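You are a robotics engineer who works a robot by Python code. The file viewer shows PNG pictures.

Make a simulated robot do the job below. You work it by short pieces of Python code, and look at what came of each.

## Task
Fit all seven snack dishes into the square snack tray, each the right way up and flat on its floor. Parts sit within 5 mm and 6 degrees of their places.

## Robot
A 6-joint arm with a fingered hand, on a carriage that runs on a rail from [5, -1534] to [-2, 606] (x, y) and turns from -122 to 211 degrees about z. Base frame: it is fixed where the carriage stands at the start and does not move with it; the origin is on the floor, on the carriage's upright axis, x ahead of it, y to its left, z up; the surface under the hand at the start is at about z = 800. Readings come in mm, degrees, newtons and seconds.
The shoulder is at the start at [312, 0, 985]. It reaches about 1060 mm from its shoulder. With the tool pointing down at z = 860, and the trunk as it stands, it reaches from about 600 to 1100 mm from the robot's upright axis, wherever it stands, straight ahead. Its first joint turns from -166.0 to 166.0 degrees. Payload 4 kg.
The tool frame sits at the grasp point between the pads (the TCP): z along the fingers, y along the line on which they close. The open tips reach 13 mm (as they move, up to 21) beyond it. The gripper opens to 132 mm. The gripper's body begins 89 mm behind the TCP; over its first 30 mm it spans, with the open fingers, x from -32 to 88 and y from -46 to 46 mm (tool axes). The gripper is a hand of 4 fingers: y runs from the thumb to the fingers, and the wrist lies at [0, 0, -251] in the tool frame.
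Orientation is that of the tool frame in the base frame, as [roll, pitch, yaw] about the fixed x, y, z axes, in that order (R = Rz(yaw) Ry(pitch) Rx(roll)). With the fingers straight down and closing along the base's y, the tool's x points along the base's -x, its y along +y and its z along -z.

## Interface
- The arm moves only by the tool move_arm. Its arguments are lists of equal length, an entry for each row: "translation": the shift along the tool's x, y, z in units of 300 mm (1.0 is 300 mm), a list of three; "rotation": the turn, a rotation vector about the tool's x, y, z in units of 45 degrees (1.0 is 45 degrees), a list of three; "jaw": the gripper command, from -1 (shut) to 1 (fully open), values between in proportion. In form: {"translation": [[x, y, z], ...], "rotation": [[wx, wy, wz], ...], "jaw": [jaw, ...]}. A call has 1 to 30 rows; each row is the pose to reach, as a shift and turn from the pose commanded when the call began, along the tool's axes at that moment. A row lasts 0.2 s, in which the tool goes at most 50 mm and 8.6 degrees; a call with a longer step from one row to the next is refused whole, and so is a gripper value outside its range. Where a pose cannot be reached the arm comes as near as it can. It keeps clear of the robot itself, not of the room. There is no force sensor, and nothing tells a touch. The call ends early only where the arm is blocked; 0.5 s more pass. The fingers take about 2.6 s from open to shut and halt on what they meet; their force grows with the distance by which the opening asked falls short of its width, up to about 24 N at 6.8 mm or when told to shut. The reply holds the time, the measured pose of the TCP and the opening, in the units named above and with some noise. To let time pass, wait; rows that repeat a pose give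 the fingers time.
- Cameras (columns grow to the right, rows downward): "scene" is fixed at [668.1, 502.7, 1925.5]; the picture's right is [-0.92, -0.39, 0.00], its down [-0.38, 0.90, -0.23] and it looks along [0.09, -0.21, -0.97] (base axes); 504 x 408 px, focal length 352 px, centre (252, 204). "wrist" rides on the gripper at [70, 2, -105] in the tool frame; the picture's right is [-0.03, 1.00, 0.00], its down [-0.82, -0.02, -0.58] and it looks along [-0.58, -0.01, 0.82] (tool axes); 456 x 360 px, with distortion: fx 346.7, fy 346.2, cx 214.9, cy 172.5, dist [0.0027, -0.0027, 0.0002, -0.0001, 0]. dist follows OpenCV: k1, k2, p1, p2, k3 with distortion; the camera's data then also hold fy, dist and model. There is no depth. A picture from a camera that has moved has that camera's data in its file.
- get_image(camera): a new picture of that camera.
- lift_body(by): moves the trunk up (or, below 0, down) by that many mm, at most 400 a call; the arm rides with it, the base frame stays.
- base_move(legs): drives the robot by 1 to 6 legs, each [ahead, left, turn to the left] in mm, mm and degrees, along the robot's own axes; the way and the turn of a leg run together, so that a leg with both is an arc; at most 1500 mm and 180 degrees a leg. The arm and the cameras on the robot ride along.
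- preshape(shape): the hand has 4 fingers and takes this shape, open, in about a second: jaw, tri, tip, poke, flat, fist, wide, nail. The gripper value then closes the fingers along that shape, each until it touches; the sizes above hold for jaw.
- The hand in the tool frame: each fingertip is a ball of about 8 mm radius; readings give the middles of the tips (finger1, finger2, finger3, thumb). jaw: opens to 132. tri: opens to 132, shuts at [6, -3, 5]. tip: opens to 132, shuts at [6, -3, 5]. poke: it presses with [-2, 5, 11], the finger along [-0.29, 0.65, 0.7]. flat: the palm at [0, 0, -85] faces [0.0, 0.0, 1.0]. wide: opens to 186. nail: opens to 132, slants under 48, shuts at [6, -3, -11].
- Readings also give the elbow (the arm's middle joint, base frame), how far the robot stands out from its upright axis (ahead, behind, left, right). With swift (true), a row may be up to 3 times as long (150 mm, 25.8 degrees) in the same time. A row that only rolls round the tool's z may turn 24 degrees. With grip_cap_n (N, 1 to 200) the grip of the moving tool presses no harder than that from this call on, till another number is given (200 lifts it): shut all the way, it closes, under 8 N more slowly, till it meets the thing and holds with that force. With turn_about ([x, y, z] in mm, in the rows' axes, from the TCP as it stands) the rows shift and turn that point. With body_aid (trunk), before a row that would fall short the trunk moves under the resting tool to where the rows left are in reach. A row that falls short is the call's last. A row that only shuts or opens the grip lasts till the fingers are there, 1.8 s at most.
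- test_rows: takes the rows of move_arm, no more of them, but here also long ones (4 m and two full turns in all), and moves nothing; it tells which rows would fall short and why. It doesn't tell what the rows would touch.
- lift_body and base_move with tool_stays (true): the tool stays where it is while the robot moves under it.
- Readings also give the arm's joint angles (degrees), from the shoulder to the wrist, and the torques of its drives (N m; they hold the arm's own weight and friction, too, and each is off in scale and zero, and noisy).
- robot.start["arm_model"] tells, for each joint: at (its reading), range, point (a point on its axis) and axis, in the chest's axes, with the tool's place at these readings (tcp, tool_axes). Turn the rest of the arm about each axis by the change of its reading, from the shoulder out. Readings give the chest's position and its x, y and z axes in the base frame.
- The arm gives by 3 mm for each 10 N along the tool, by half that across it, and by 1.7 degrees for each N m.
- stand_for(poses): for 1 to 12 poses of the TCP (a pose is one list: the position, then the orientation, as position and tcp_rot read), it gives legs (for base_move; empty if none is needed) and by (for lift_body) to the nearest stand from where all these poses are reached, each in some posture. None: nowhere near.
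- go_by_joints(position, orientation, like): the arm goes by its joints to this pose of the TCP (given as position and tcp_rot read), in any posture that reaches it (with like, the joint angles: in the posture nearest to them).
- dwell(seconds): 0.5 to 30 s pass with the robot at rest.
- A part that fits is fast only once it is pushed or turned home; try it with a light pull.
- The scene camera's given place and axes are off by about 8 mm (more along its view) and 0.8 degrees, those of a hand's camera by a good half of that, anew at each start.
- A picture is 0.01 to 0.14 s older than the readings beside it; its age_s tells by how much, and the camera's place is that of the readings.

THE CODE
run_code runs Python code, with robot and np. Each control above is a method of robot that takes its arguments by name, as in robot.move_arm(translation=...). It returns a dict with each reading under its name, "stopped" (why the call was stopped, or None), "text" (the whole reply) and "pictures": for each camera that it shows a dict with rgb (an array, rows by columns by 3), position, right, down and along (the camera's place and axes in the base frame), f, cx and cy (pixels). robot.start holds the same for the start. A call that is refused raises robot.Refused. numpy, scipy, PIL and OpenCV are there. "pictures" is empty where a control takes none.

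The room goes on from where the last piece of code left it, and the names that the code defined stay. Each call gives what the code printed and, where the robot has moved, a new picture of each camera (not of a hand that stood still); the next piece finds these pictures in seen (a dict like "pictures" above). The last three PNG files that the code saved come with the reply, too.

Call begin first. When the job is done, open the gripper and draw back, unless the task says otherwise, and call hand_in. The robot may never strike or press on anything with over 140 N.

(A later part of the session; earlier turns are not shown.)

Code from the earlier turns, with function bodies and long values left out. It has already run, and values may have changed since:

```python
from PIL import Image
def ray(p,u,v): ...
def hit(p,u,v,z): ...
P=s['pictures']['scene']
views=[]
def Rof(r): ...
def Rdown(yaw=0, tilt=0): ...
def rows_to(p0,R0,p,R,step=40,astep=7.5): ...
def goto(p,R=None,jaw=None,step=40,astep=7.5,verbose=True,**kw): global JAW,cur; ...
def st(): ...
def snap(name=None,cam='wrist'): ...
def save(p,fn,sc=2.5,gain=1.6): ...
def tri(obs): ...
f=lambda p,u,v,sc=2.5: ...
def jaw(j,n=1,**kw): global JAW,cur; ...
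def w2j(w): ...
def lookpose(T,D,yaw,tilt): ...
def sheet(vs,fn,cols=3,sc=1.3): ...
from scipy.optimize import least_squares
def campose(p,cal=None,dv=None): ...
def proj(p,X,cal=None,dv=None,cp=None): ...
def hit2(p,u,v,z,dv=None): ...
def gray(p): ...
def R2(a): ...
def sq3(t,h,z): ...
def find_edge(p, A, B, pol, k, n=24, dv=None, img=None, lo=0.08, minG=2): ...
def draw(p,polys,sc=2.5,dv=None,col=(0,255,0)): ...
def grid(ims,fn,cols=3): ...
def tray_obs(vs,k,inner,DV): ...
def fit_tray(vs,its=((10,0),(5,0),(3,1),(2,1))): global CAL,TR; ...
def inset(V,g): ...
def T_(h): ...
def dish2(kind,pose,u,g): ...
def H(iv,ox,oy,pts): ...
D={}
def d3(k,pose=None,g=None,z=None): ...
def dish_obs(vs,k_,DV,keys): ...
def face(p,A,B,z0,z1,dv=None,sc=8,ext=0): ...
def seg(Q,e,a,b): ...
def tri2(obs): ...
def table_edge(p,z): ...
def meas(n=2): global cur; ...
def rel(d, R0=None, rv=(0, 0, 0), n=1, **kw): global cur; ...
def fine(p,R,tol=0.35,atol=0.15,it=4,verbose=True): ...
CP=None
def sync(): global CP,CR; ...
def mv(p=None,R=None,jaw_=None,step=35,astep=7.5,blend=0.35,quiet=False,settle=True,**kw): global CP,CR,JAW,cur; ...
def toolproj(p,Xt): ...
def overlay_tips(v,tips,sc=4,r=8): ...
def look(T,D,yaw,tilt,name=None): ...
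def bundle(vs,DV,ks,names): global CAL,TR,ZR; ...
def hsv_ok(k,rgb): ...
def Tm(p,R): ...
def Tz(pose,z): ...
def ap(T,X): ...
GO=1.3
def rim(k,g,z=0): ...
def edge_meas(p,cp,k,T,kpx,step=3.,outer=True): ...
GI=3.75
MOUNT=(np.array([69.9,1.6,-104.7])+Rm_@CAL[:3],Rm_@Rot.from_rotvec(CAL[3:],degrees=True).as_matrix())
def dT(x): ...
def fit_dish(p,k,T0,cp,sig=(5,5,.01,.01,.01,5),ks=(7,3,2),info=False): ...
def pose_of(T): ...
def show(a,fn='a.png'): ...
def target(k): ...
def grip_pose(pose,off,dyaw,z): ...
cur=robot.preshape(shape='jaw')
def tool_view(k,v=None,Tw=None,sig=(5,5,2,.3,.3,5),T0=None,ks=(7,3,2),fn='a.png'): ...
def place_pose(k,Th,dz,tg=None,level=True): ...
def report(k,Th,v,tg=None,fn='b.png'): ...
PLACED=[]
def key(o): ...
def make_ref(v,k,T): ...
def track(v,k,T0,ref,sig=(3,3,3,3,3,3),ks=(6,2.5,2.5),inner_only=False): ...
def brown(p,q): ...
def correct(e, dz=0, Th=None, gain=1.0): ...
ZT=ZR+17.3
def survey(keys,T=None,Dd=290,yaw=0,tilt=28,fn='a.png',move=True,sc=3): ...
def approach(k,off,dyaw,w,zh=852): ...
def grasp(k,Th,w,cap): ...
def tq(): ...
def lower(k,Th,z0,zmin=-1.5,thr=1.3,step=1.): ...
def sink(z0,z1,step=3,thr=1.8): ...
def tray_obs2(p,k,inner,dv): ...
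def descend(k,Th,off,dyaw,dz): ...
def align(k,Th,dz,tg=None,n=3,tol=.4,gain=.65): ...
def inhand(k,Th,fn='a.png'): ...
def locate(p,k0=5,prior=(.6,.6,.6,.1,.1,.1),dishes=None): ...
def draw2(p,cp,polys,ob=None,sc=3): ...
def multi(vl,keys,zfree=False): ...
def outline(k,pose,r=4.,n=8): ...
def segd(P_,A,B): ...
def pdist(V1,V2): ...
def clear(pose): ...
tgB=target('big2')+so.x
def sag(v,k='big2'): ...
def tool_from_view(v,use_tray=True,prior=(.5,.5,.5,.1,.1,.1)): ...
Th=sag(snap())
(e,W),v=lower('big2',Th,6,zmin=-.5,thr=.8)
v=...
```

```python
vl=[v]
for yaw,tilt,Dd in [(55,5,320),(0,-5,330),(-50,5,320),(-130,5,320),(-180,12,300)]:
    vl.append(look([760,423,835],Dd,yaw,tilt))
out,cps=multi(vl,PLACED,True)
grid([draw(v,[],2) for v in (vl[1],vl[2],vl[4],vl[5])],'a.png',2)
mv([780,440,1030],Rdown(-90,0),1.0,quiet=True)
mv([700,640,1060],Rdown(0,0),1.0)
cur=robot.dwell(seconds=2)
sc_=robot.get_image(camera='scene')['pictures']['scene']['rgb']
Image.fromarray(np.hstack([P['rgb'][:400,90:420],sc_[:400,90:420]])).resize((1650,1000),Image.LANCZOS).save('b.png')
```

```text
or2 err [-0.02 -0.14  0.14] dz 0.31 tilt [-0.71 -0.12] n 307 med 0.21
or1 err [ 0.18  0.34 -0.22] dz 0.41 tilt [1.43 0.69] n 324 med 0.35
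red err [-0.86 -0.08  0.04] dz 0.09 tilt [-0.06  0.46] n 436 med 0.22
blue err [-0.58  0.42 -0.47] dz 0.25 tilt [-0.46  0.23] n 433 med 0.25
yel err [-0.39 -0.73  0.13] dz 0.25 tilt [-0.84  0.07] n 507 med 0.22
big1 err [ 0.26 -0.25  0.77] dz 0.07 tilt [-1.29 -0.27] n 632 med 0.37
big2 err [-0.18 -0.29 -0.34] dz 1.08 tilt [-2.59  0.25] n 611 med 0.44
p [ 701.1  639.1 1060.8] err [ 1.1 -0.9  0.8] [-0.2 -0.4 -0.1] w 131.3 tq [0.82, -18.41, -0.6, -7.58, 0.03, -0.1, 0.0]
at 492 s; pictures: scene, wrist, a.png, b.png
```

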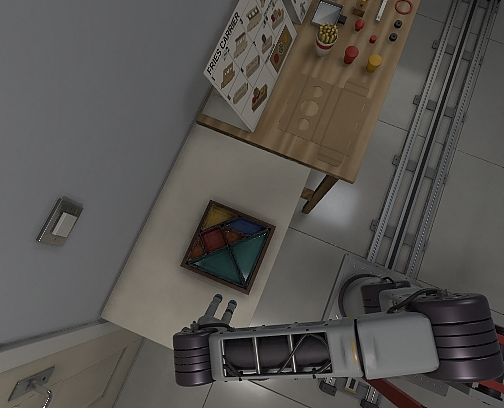

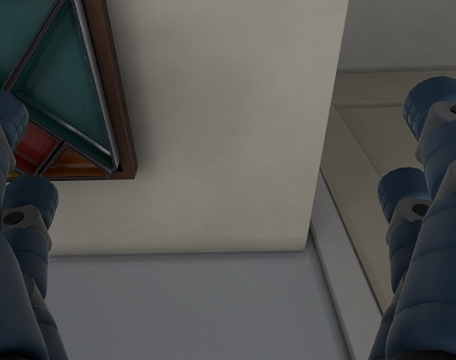

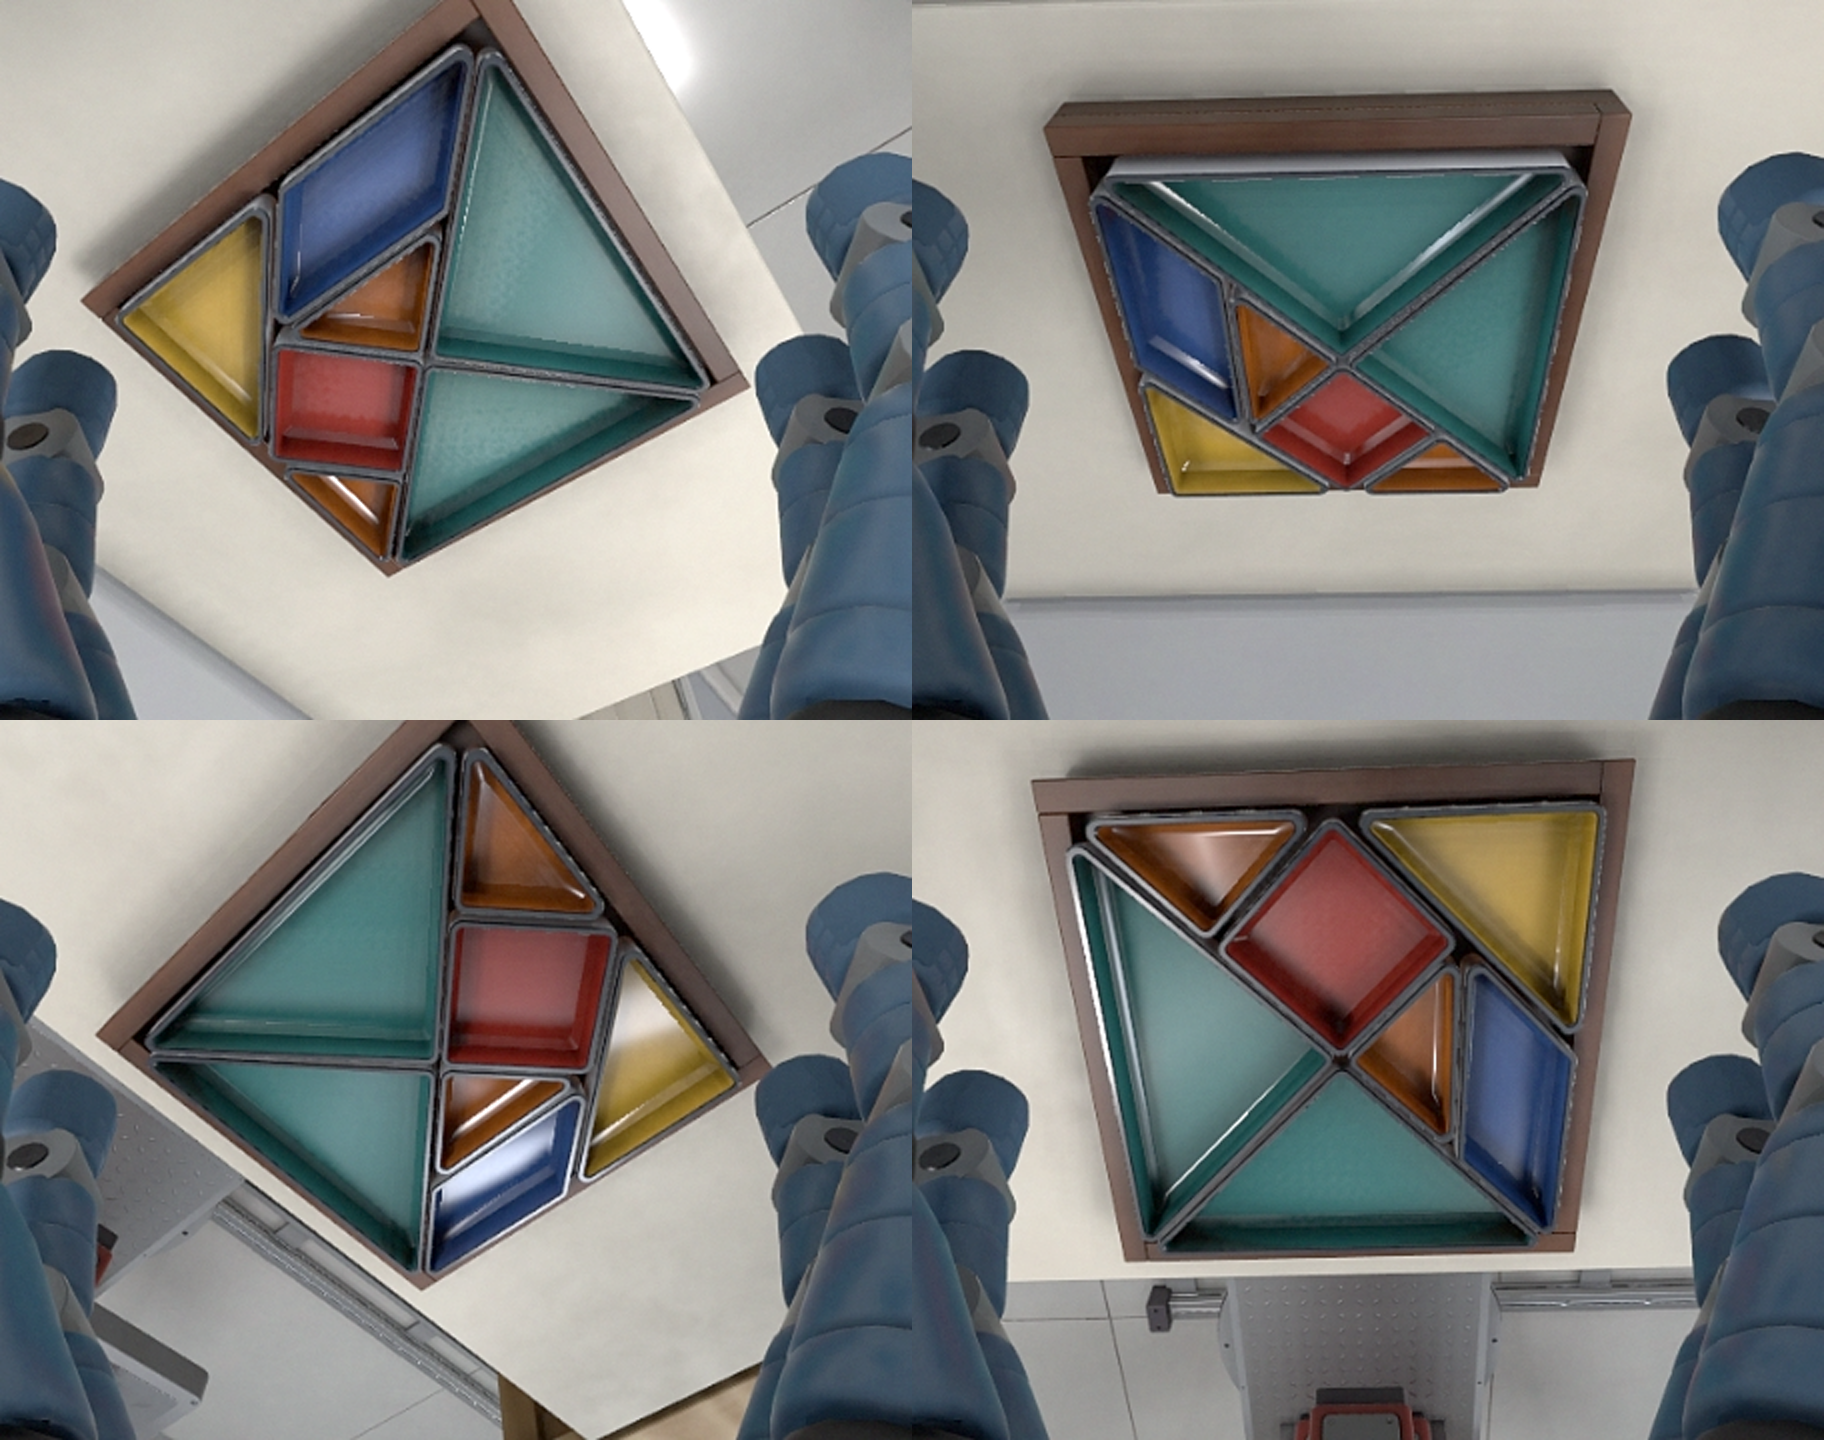

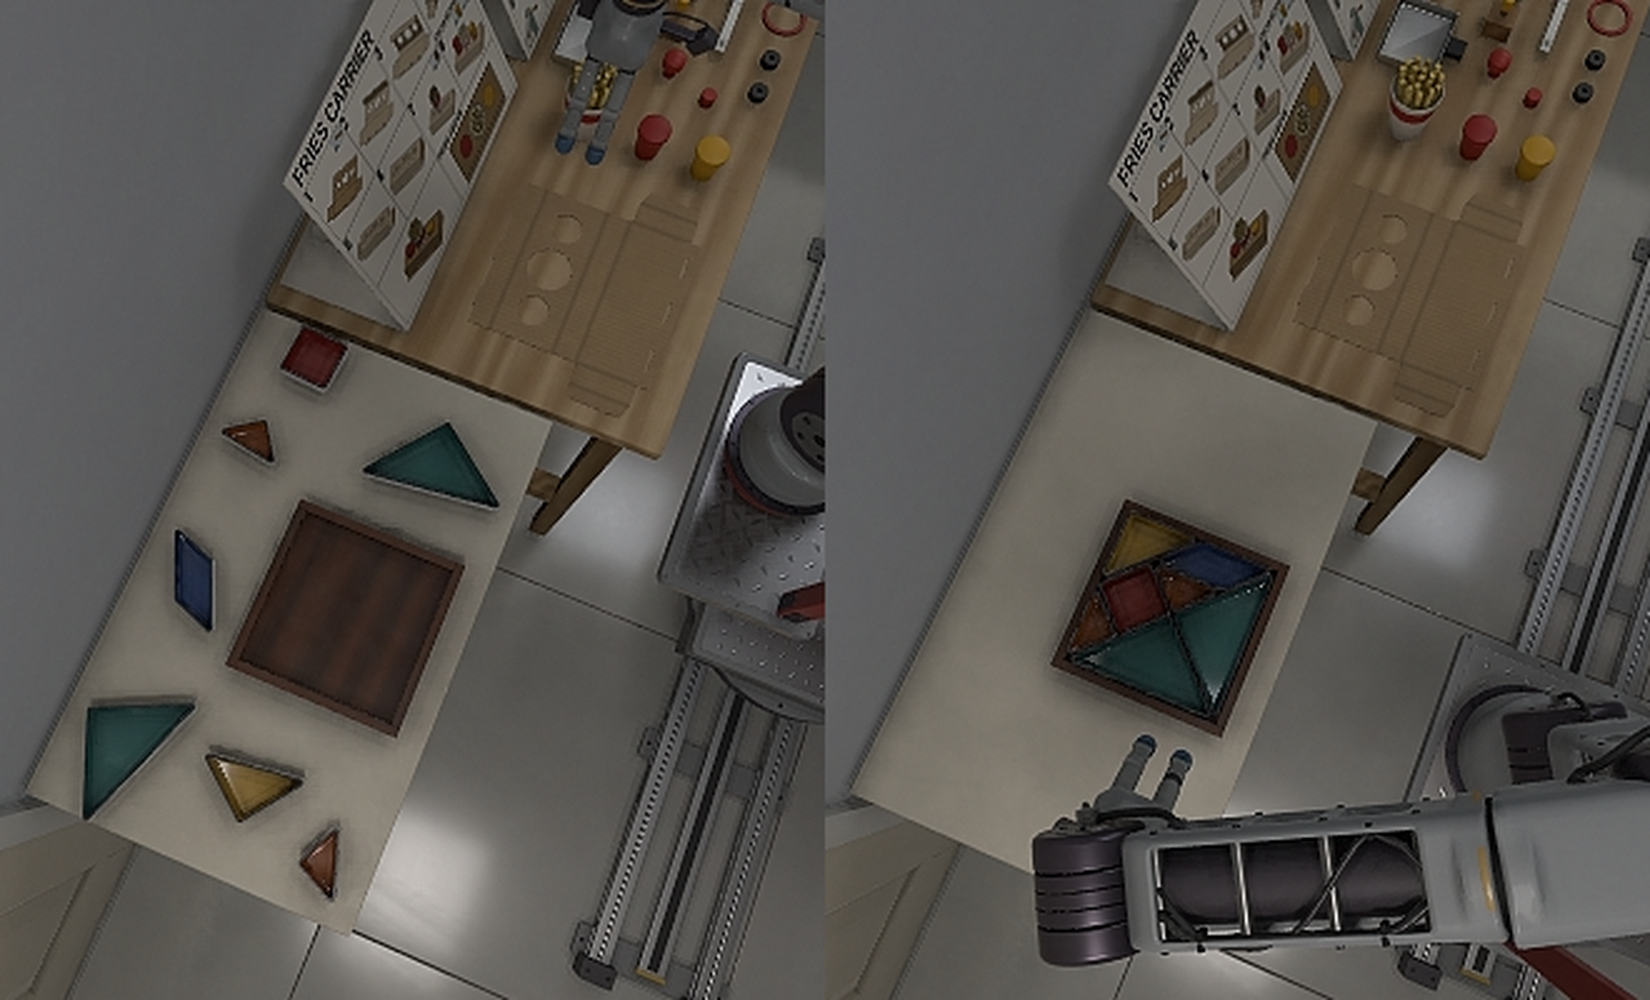

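```python
cur=robot.preshape(shape='wide')
LL=[([690,500,838],215,-90,-18),([690,350,838],215,-90,-18),([690,440,838],235,-170,-15),([680,423,838],200,0,5)]
for T,Dd,yaw,tilt in LL:
    p,R=lookpose(T,Dd,yaw,tilt);print(p,min((p+R@np.array(t))[2] for t in ([35,110,5],[-35,110,5],[35,-110,5],[88,0,-90],[120,0,-105])),p+R@np.array([0,0,-251]))
print([len(o[3]) for o in tray_obs2(vl[2],3,1,np.zeros(6))])
for v in vl: print(locate(v))
```

```text
[691.23 573.18 888.29] 872.717629992294 [ 691.23  650.74 1127.  ]
[691.23 423.18 888.29] 872.717629992294 [ 691.23  500.74 1127.  ]
[774.78 453.4  904.83] 890.9381937153062 [ 838.75  464.68 1147.27]
[639.85 424.   899.94] 891.9039776630566 [ 661.72  424.   1149.98]
[22, 70, 70, 5]
(array([-0.22, -0.4 ,  0.58, -0.05, -0.02,  0.07]), [(0, 0, 70), (0, 1, 70), (0, 2, 68), (0, 3, 70), (1, 0, 3), (1, 3, 3)], np.float64(0.0985381484037535))
(array([ 0.45, -0.42, -0.04,  0.03,  0.04, -0.01]), [(0, 0, 69), (0, 1, 37), (0, 2, 65), (1, 0, 3)], np.float64(0.042378082739730594))
(array([ 0.82, -3.15, -1.88,  0.04,  0.03,  0.  ]), [(0, 0, 27), (0, 1, 70), (0, 3, 70), (1, 0, 5), (1, 1, 4), (1, 3, 3)], np.float64(0.10699731387475538))
(array([-0.08, -0.52,  0.27, -0.01, -0.04,  0.08]), [(0, 0, 70), (0, 2, 65), (0, 3, 55), (1, 0, 5)], np.float64(0.0451878103330112))
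(array([ 0.91, -0.14, -0.53, -0.  ,  0.11,  0.05]), [(0, 0, 37), (0, 2, 68), (0, 3, 14)], np.float64(0.044809526077493854))
(array([ 0.35, -0.02,  1.22, -0.14,  0.07,  0.02]), [(0, 1, 70), (0, 2, 70), (0, 3, 70), (1, 1, 3)], np.float64(0.08462997664693343))
at 493 s; pictures: scene, wrist
```

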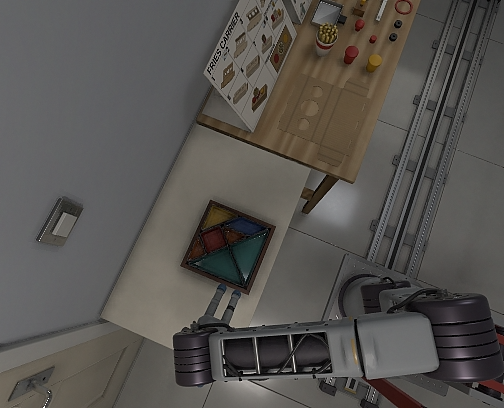

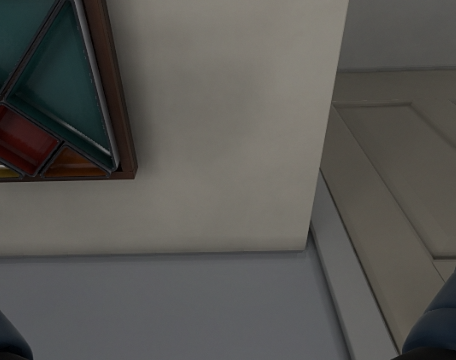

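```python
out,cps=multi([vl[i] for i in (0,1,3,4,5)],PLACED,True);D.update(out)
mv([720,560,980],Rdown(-60,0),quiet=True)
lv=[look(*a) for a in LL[:3]]
mv([740,430,950],Rdown(-90,0),quiet=True);mv([680,424,950],Rdown(0,5),quiet=True)
lv.append(look(*LL[3]))
grid([draw(v,[],2) for v in lv],'a.png',2)
print();multi([vl[i] for i in (0,1,3,4,5)]+lv[:1],['big1','big2','blue'],True)
mv(CP+[0,0,90],None,quiet=True)
cur=robot.preshape(shape='jaw')
mv([700,640,1060],Rdown(0,0),1.0)
```

```text
or2 err [ 0.14 -0.17  0.12] dz 0.9 tilt [1.47 0.42] n 255 med 0.21
or1 err [ 0.15  0.32 -0.19] dz 0.96 tilt [1.95 0.46] n 274 med 0.21
red err [-0.78 -0.02  0.03] dz 0.65 tilt [-0.35  0.77] n 366 med 0.17
blue err [-0.46  0.41 -0.47] dz 0.62 tilt [0.29 0.43] n 350 med 0.21
yel err [-0.43 -0.67  0.18] dz 0.76 tilt [-1.51  0.23] n 419 med 0.19
big1 err [ 0.42 -0.22  0.75] dz 0.5 tilt [-0.21 -0.39] n 507 med 0.21
big2 err [-0.07 -0.19 -0.25] dz 1.66 tilt [-1.73  0.01] n 555 med 0.31

big1 err [ 0.44 -0.15  0.73] dz -0.2 tilt [-0.2  -0.19] n 593 med 0.29
big2 err [-0.14 -0.17 -0.2 ] dz 1.39 tilt [-2.33  0.16] n 624 med 0.39
blue err [-0.57  0.34 -0.45] dz -0.11 tilt [-1.18 -0.25] n 402 med 0.26
p [ 697.1  640.4 1059.2] err [-2.9  0.4 -0.8] [ 0.1  0.1 -0. ] w 131.7 tq [0.84, -18.87, -0.74, -7.15, 0.02, -0.16, -0.1]
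at 515 s; pictures: scene, wrist, a.png
```

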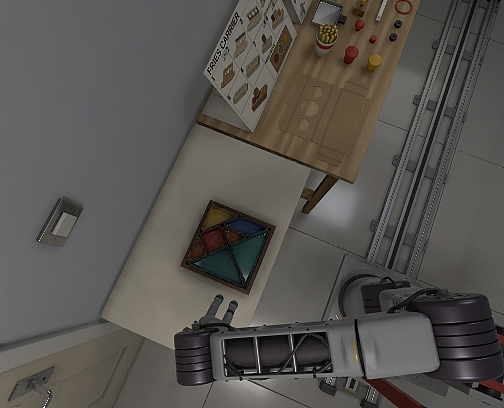

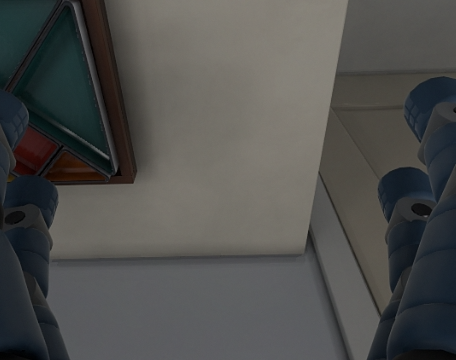

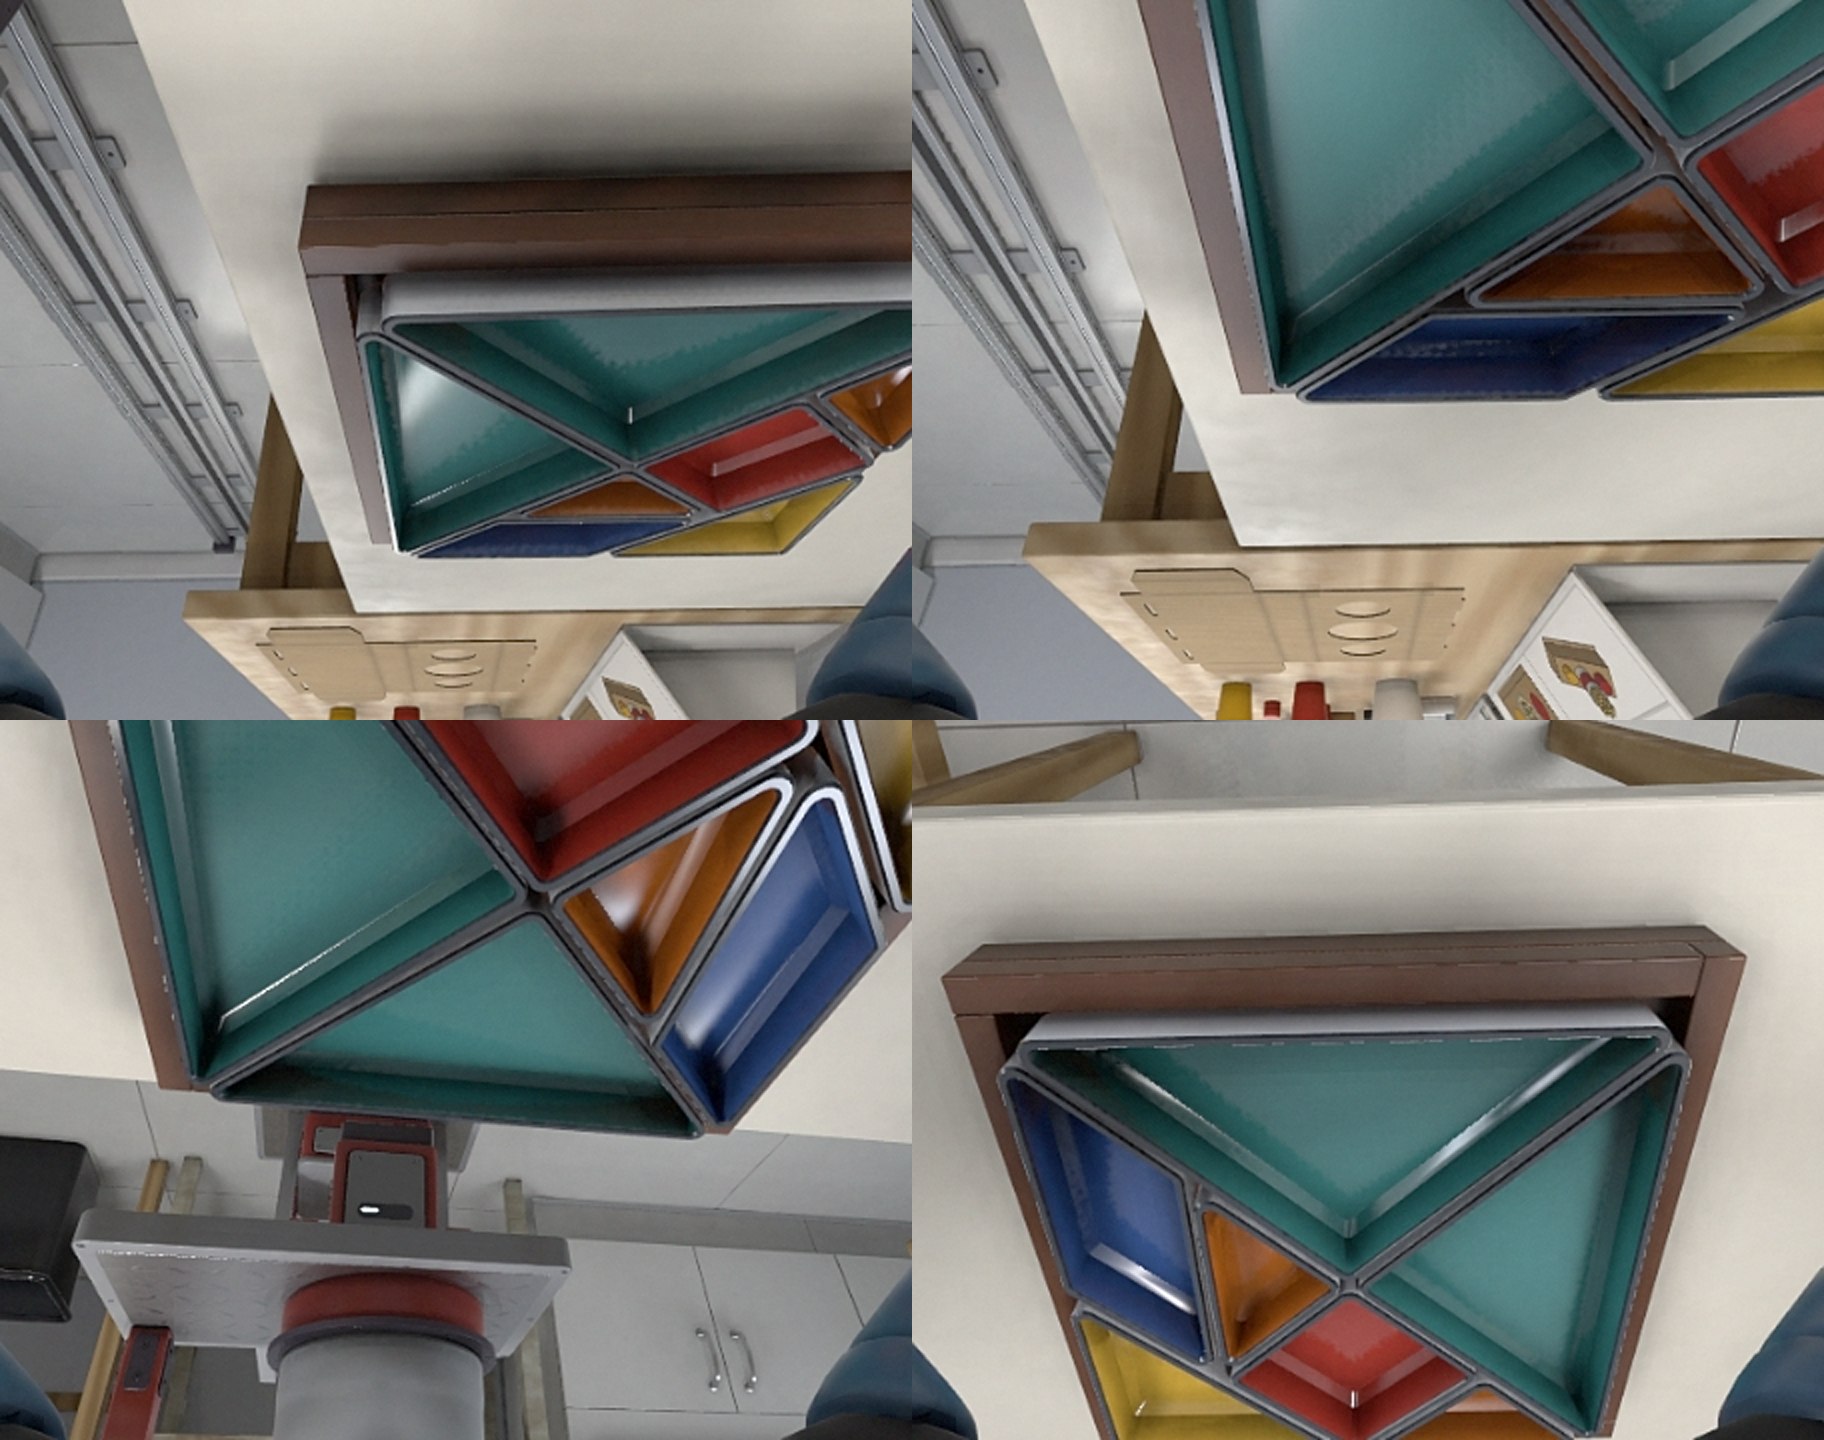

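```python
allv=[vl[i] for i in (0,1,2,3,4,5)]+lv
others=[k for k in PLACED if k!='big2']
def loc_d(v):
    dv=np.zeros(6);prior=np.array([.7,.7,.7,.1,.1,.1])
    for kk in (3,2,2):
        od=[]
        for j in others:
            T=Tz(D[j],ZT+.6);o=edge_meas(v,campose(v,None,dv),j,T,kk,outer=False)
            if len(o)>4: od.append((ap(T,np.array([q[1] for q in o])),np.array([q[2] for q in o]),np.array([q[3] for q in o])))
        so=least_squares(lambda x:np.concatenate([x/prior]+[((proj(v,X,dv=x)-uv)*nn).sum(1)/1.2 for X,uv,nn in od]),dv,loss='soft_l1');dv=so.x
    return dv
cpl=[campose(v,None,loc_d(v)) for v in allv]
for k in ('big2','big1'):
    T=Tz(D[k],ZT+.6);Q=rim(k,GI)
    for e in range(3):
        rows=[]
        ee=Q[(e+1)%3]-Q[e];ee/=np.linalg.norm(ee);o=np.array([ee[1],-ee[0],0])
        for v,cp in zip(allv,cpl):
            r_=[]
            for typ,X,uv,nn,e_ in edge_meas(v,cp,k,T,4,outer=False):
                if e_!=e: continue
                b=proj(v,ap(T,X),cp=cp)[0];a1=(proj(v,ap(T,X+o),cp=cp)[0]-b)@nn;a2=(proj(v,ap(T,X+[0,0,1]),cp=cp)[0]-b)@nn
                r_.append(((uv-b)@nn/a1,a2/a1))
            if len(r_)>8: rows.append(np.median(r_,0))
        rows=np.array(rows);rows=rows[np.argsort(rows[:,1])]
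        print(k,e,'slope(dz),offset',np.polyfit(rows[:,1],rows[:,0],1));print(rows.T)
ims=[draw2(allv[i],cpl[i],[ap(Tz(D[k],ZT),rim(k,GO)) for k in ('big2','big1','blue')],None,4) for i in (8,9)]
show(ims[0][300:950,200:1600],'a.png');show(ims[1][400:1000,100:1750],'b.png')
```

```text
big2 0 slope(dz),offset [0.47 0.43]
[[ 0.05 -0.41  0.37 -0.01  1.22  0.81  0.13  1.58  2.07 -0.43]
 [-0.54 -0.5  -0.03 -0.02  0.17  0.19  0.2   0.74  0.78  1.38]]
big2 1 slope(dz),offset [-0.86 -0.1 ]
[[-0.2  -0.17  0.18  0.27 -0.02 -0.68 -0.37 -0.72 -1.13 -1.77]
 [-0.33 -0.31 -0.09  0.03  0.11  0.59  0.63  0.78  0.96  1.79]]
big2 2 slope(dz),offset [-0.03 -0.29]
[[-0.63 -0.38 -0.29 -0.2  -0.03  0.2   0.01 -0.5  -0.51 -0.52]
 [-1.01 -0.75 -0.59 -0.3  -0.19 -0.07  0.08  0.6   0.61  0.76]]
big1 0 slope(dz),offset [0.07 0.12]
[[-0.12  0.14  0.71 -0.11  0.38 -0.01 -0.05 -0.06  0.3 ]
 [-1.23 -0.12 -0.08  0.33  0.36  0.36  0.39  0.54  0.84]]
big1 1 slope(dz),offset [-0.08 -0.02]
[[-0.1   0.06 -0.02  0.15  0.08 -0.02  0.01 -0.02 -0.11 -0.23]
 [-0.79 -0.63 -0.63 -0.11  0.05  0.14  0.26  0.56  0.69  0.98]]
big1 2 slope(dz),offset [-0.48 -0.08]
[[-0.3   0.23  0.06 -0.15 -0.4  -0.18 -0.65 -0.97]
 [-0.32 -0.07  0.03  0.11  0.59  0.65  0.8   1.78]]
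at 515 s; pictures: a.png, b.png
```

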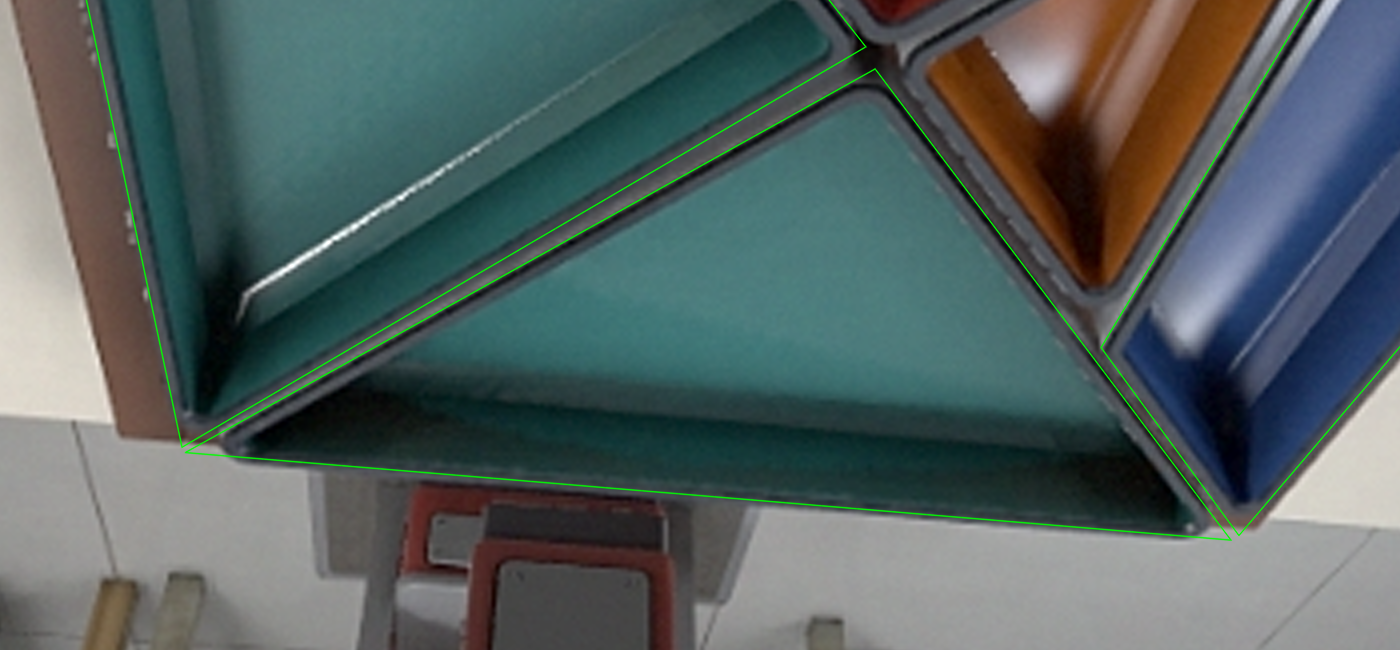

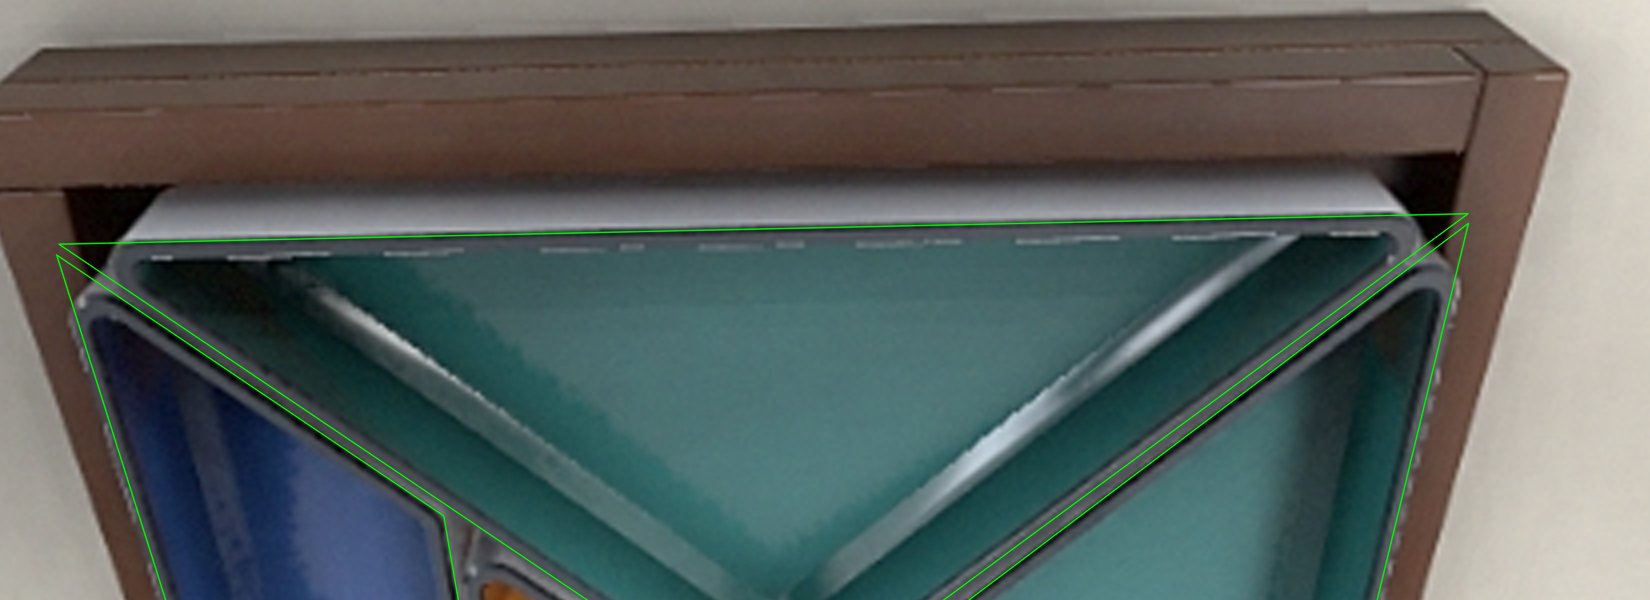

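Request:
hand_in()

```text
Handed in.
```

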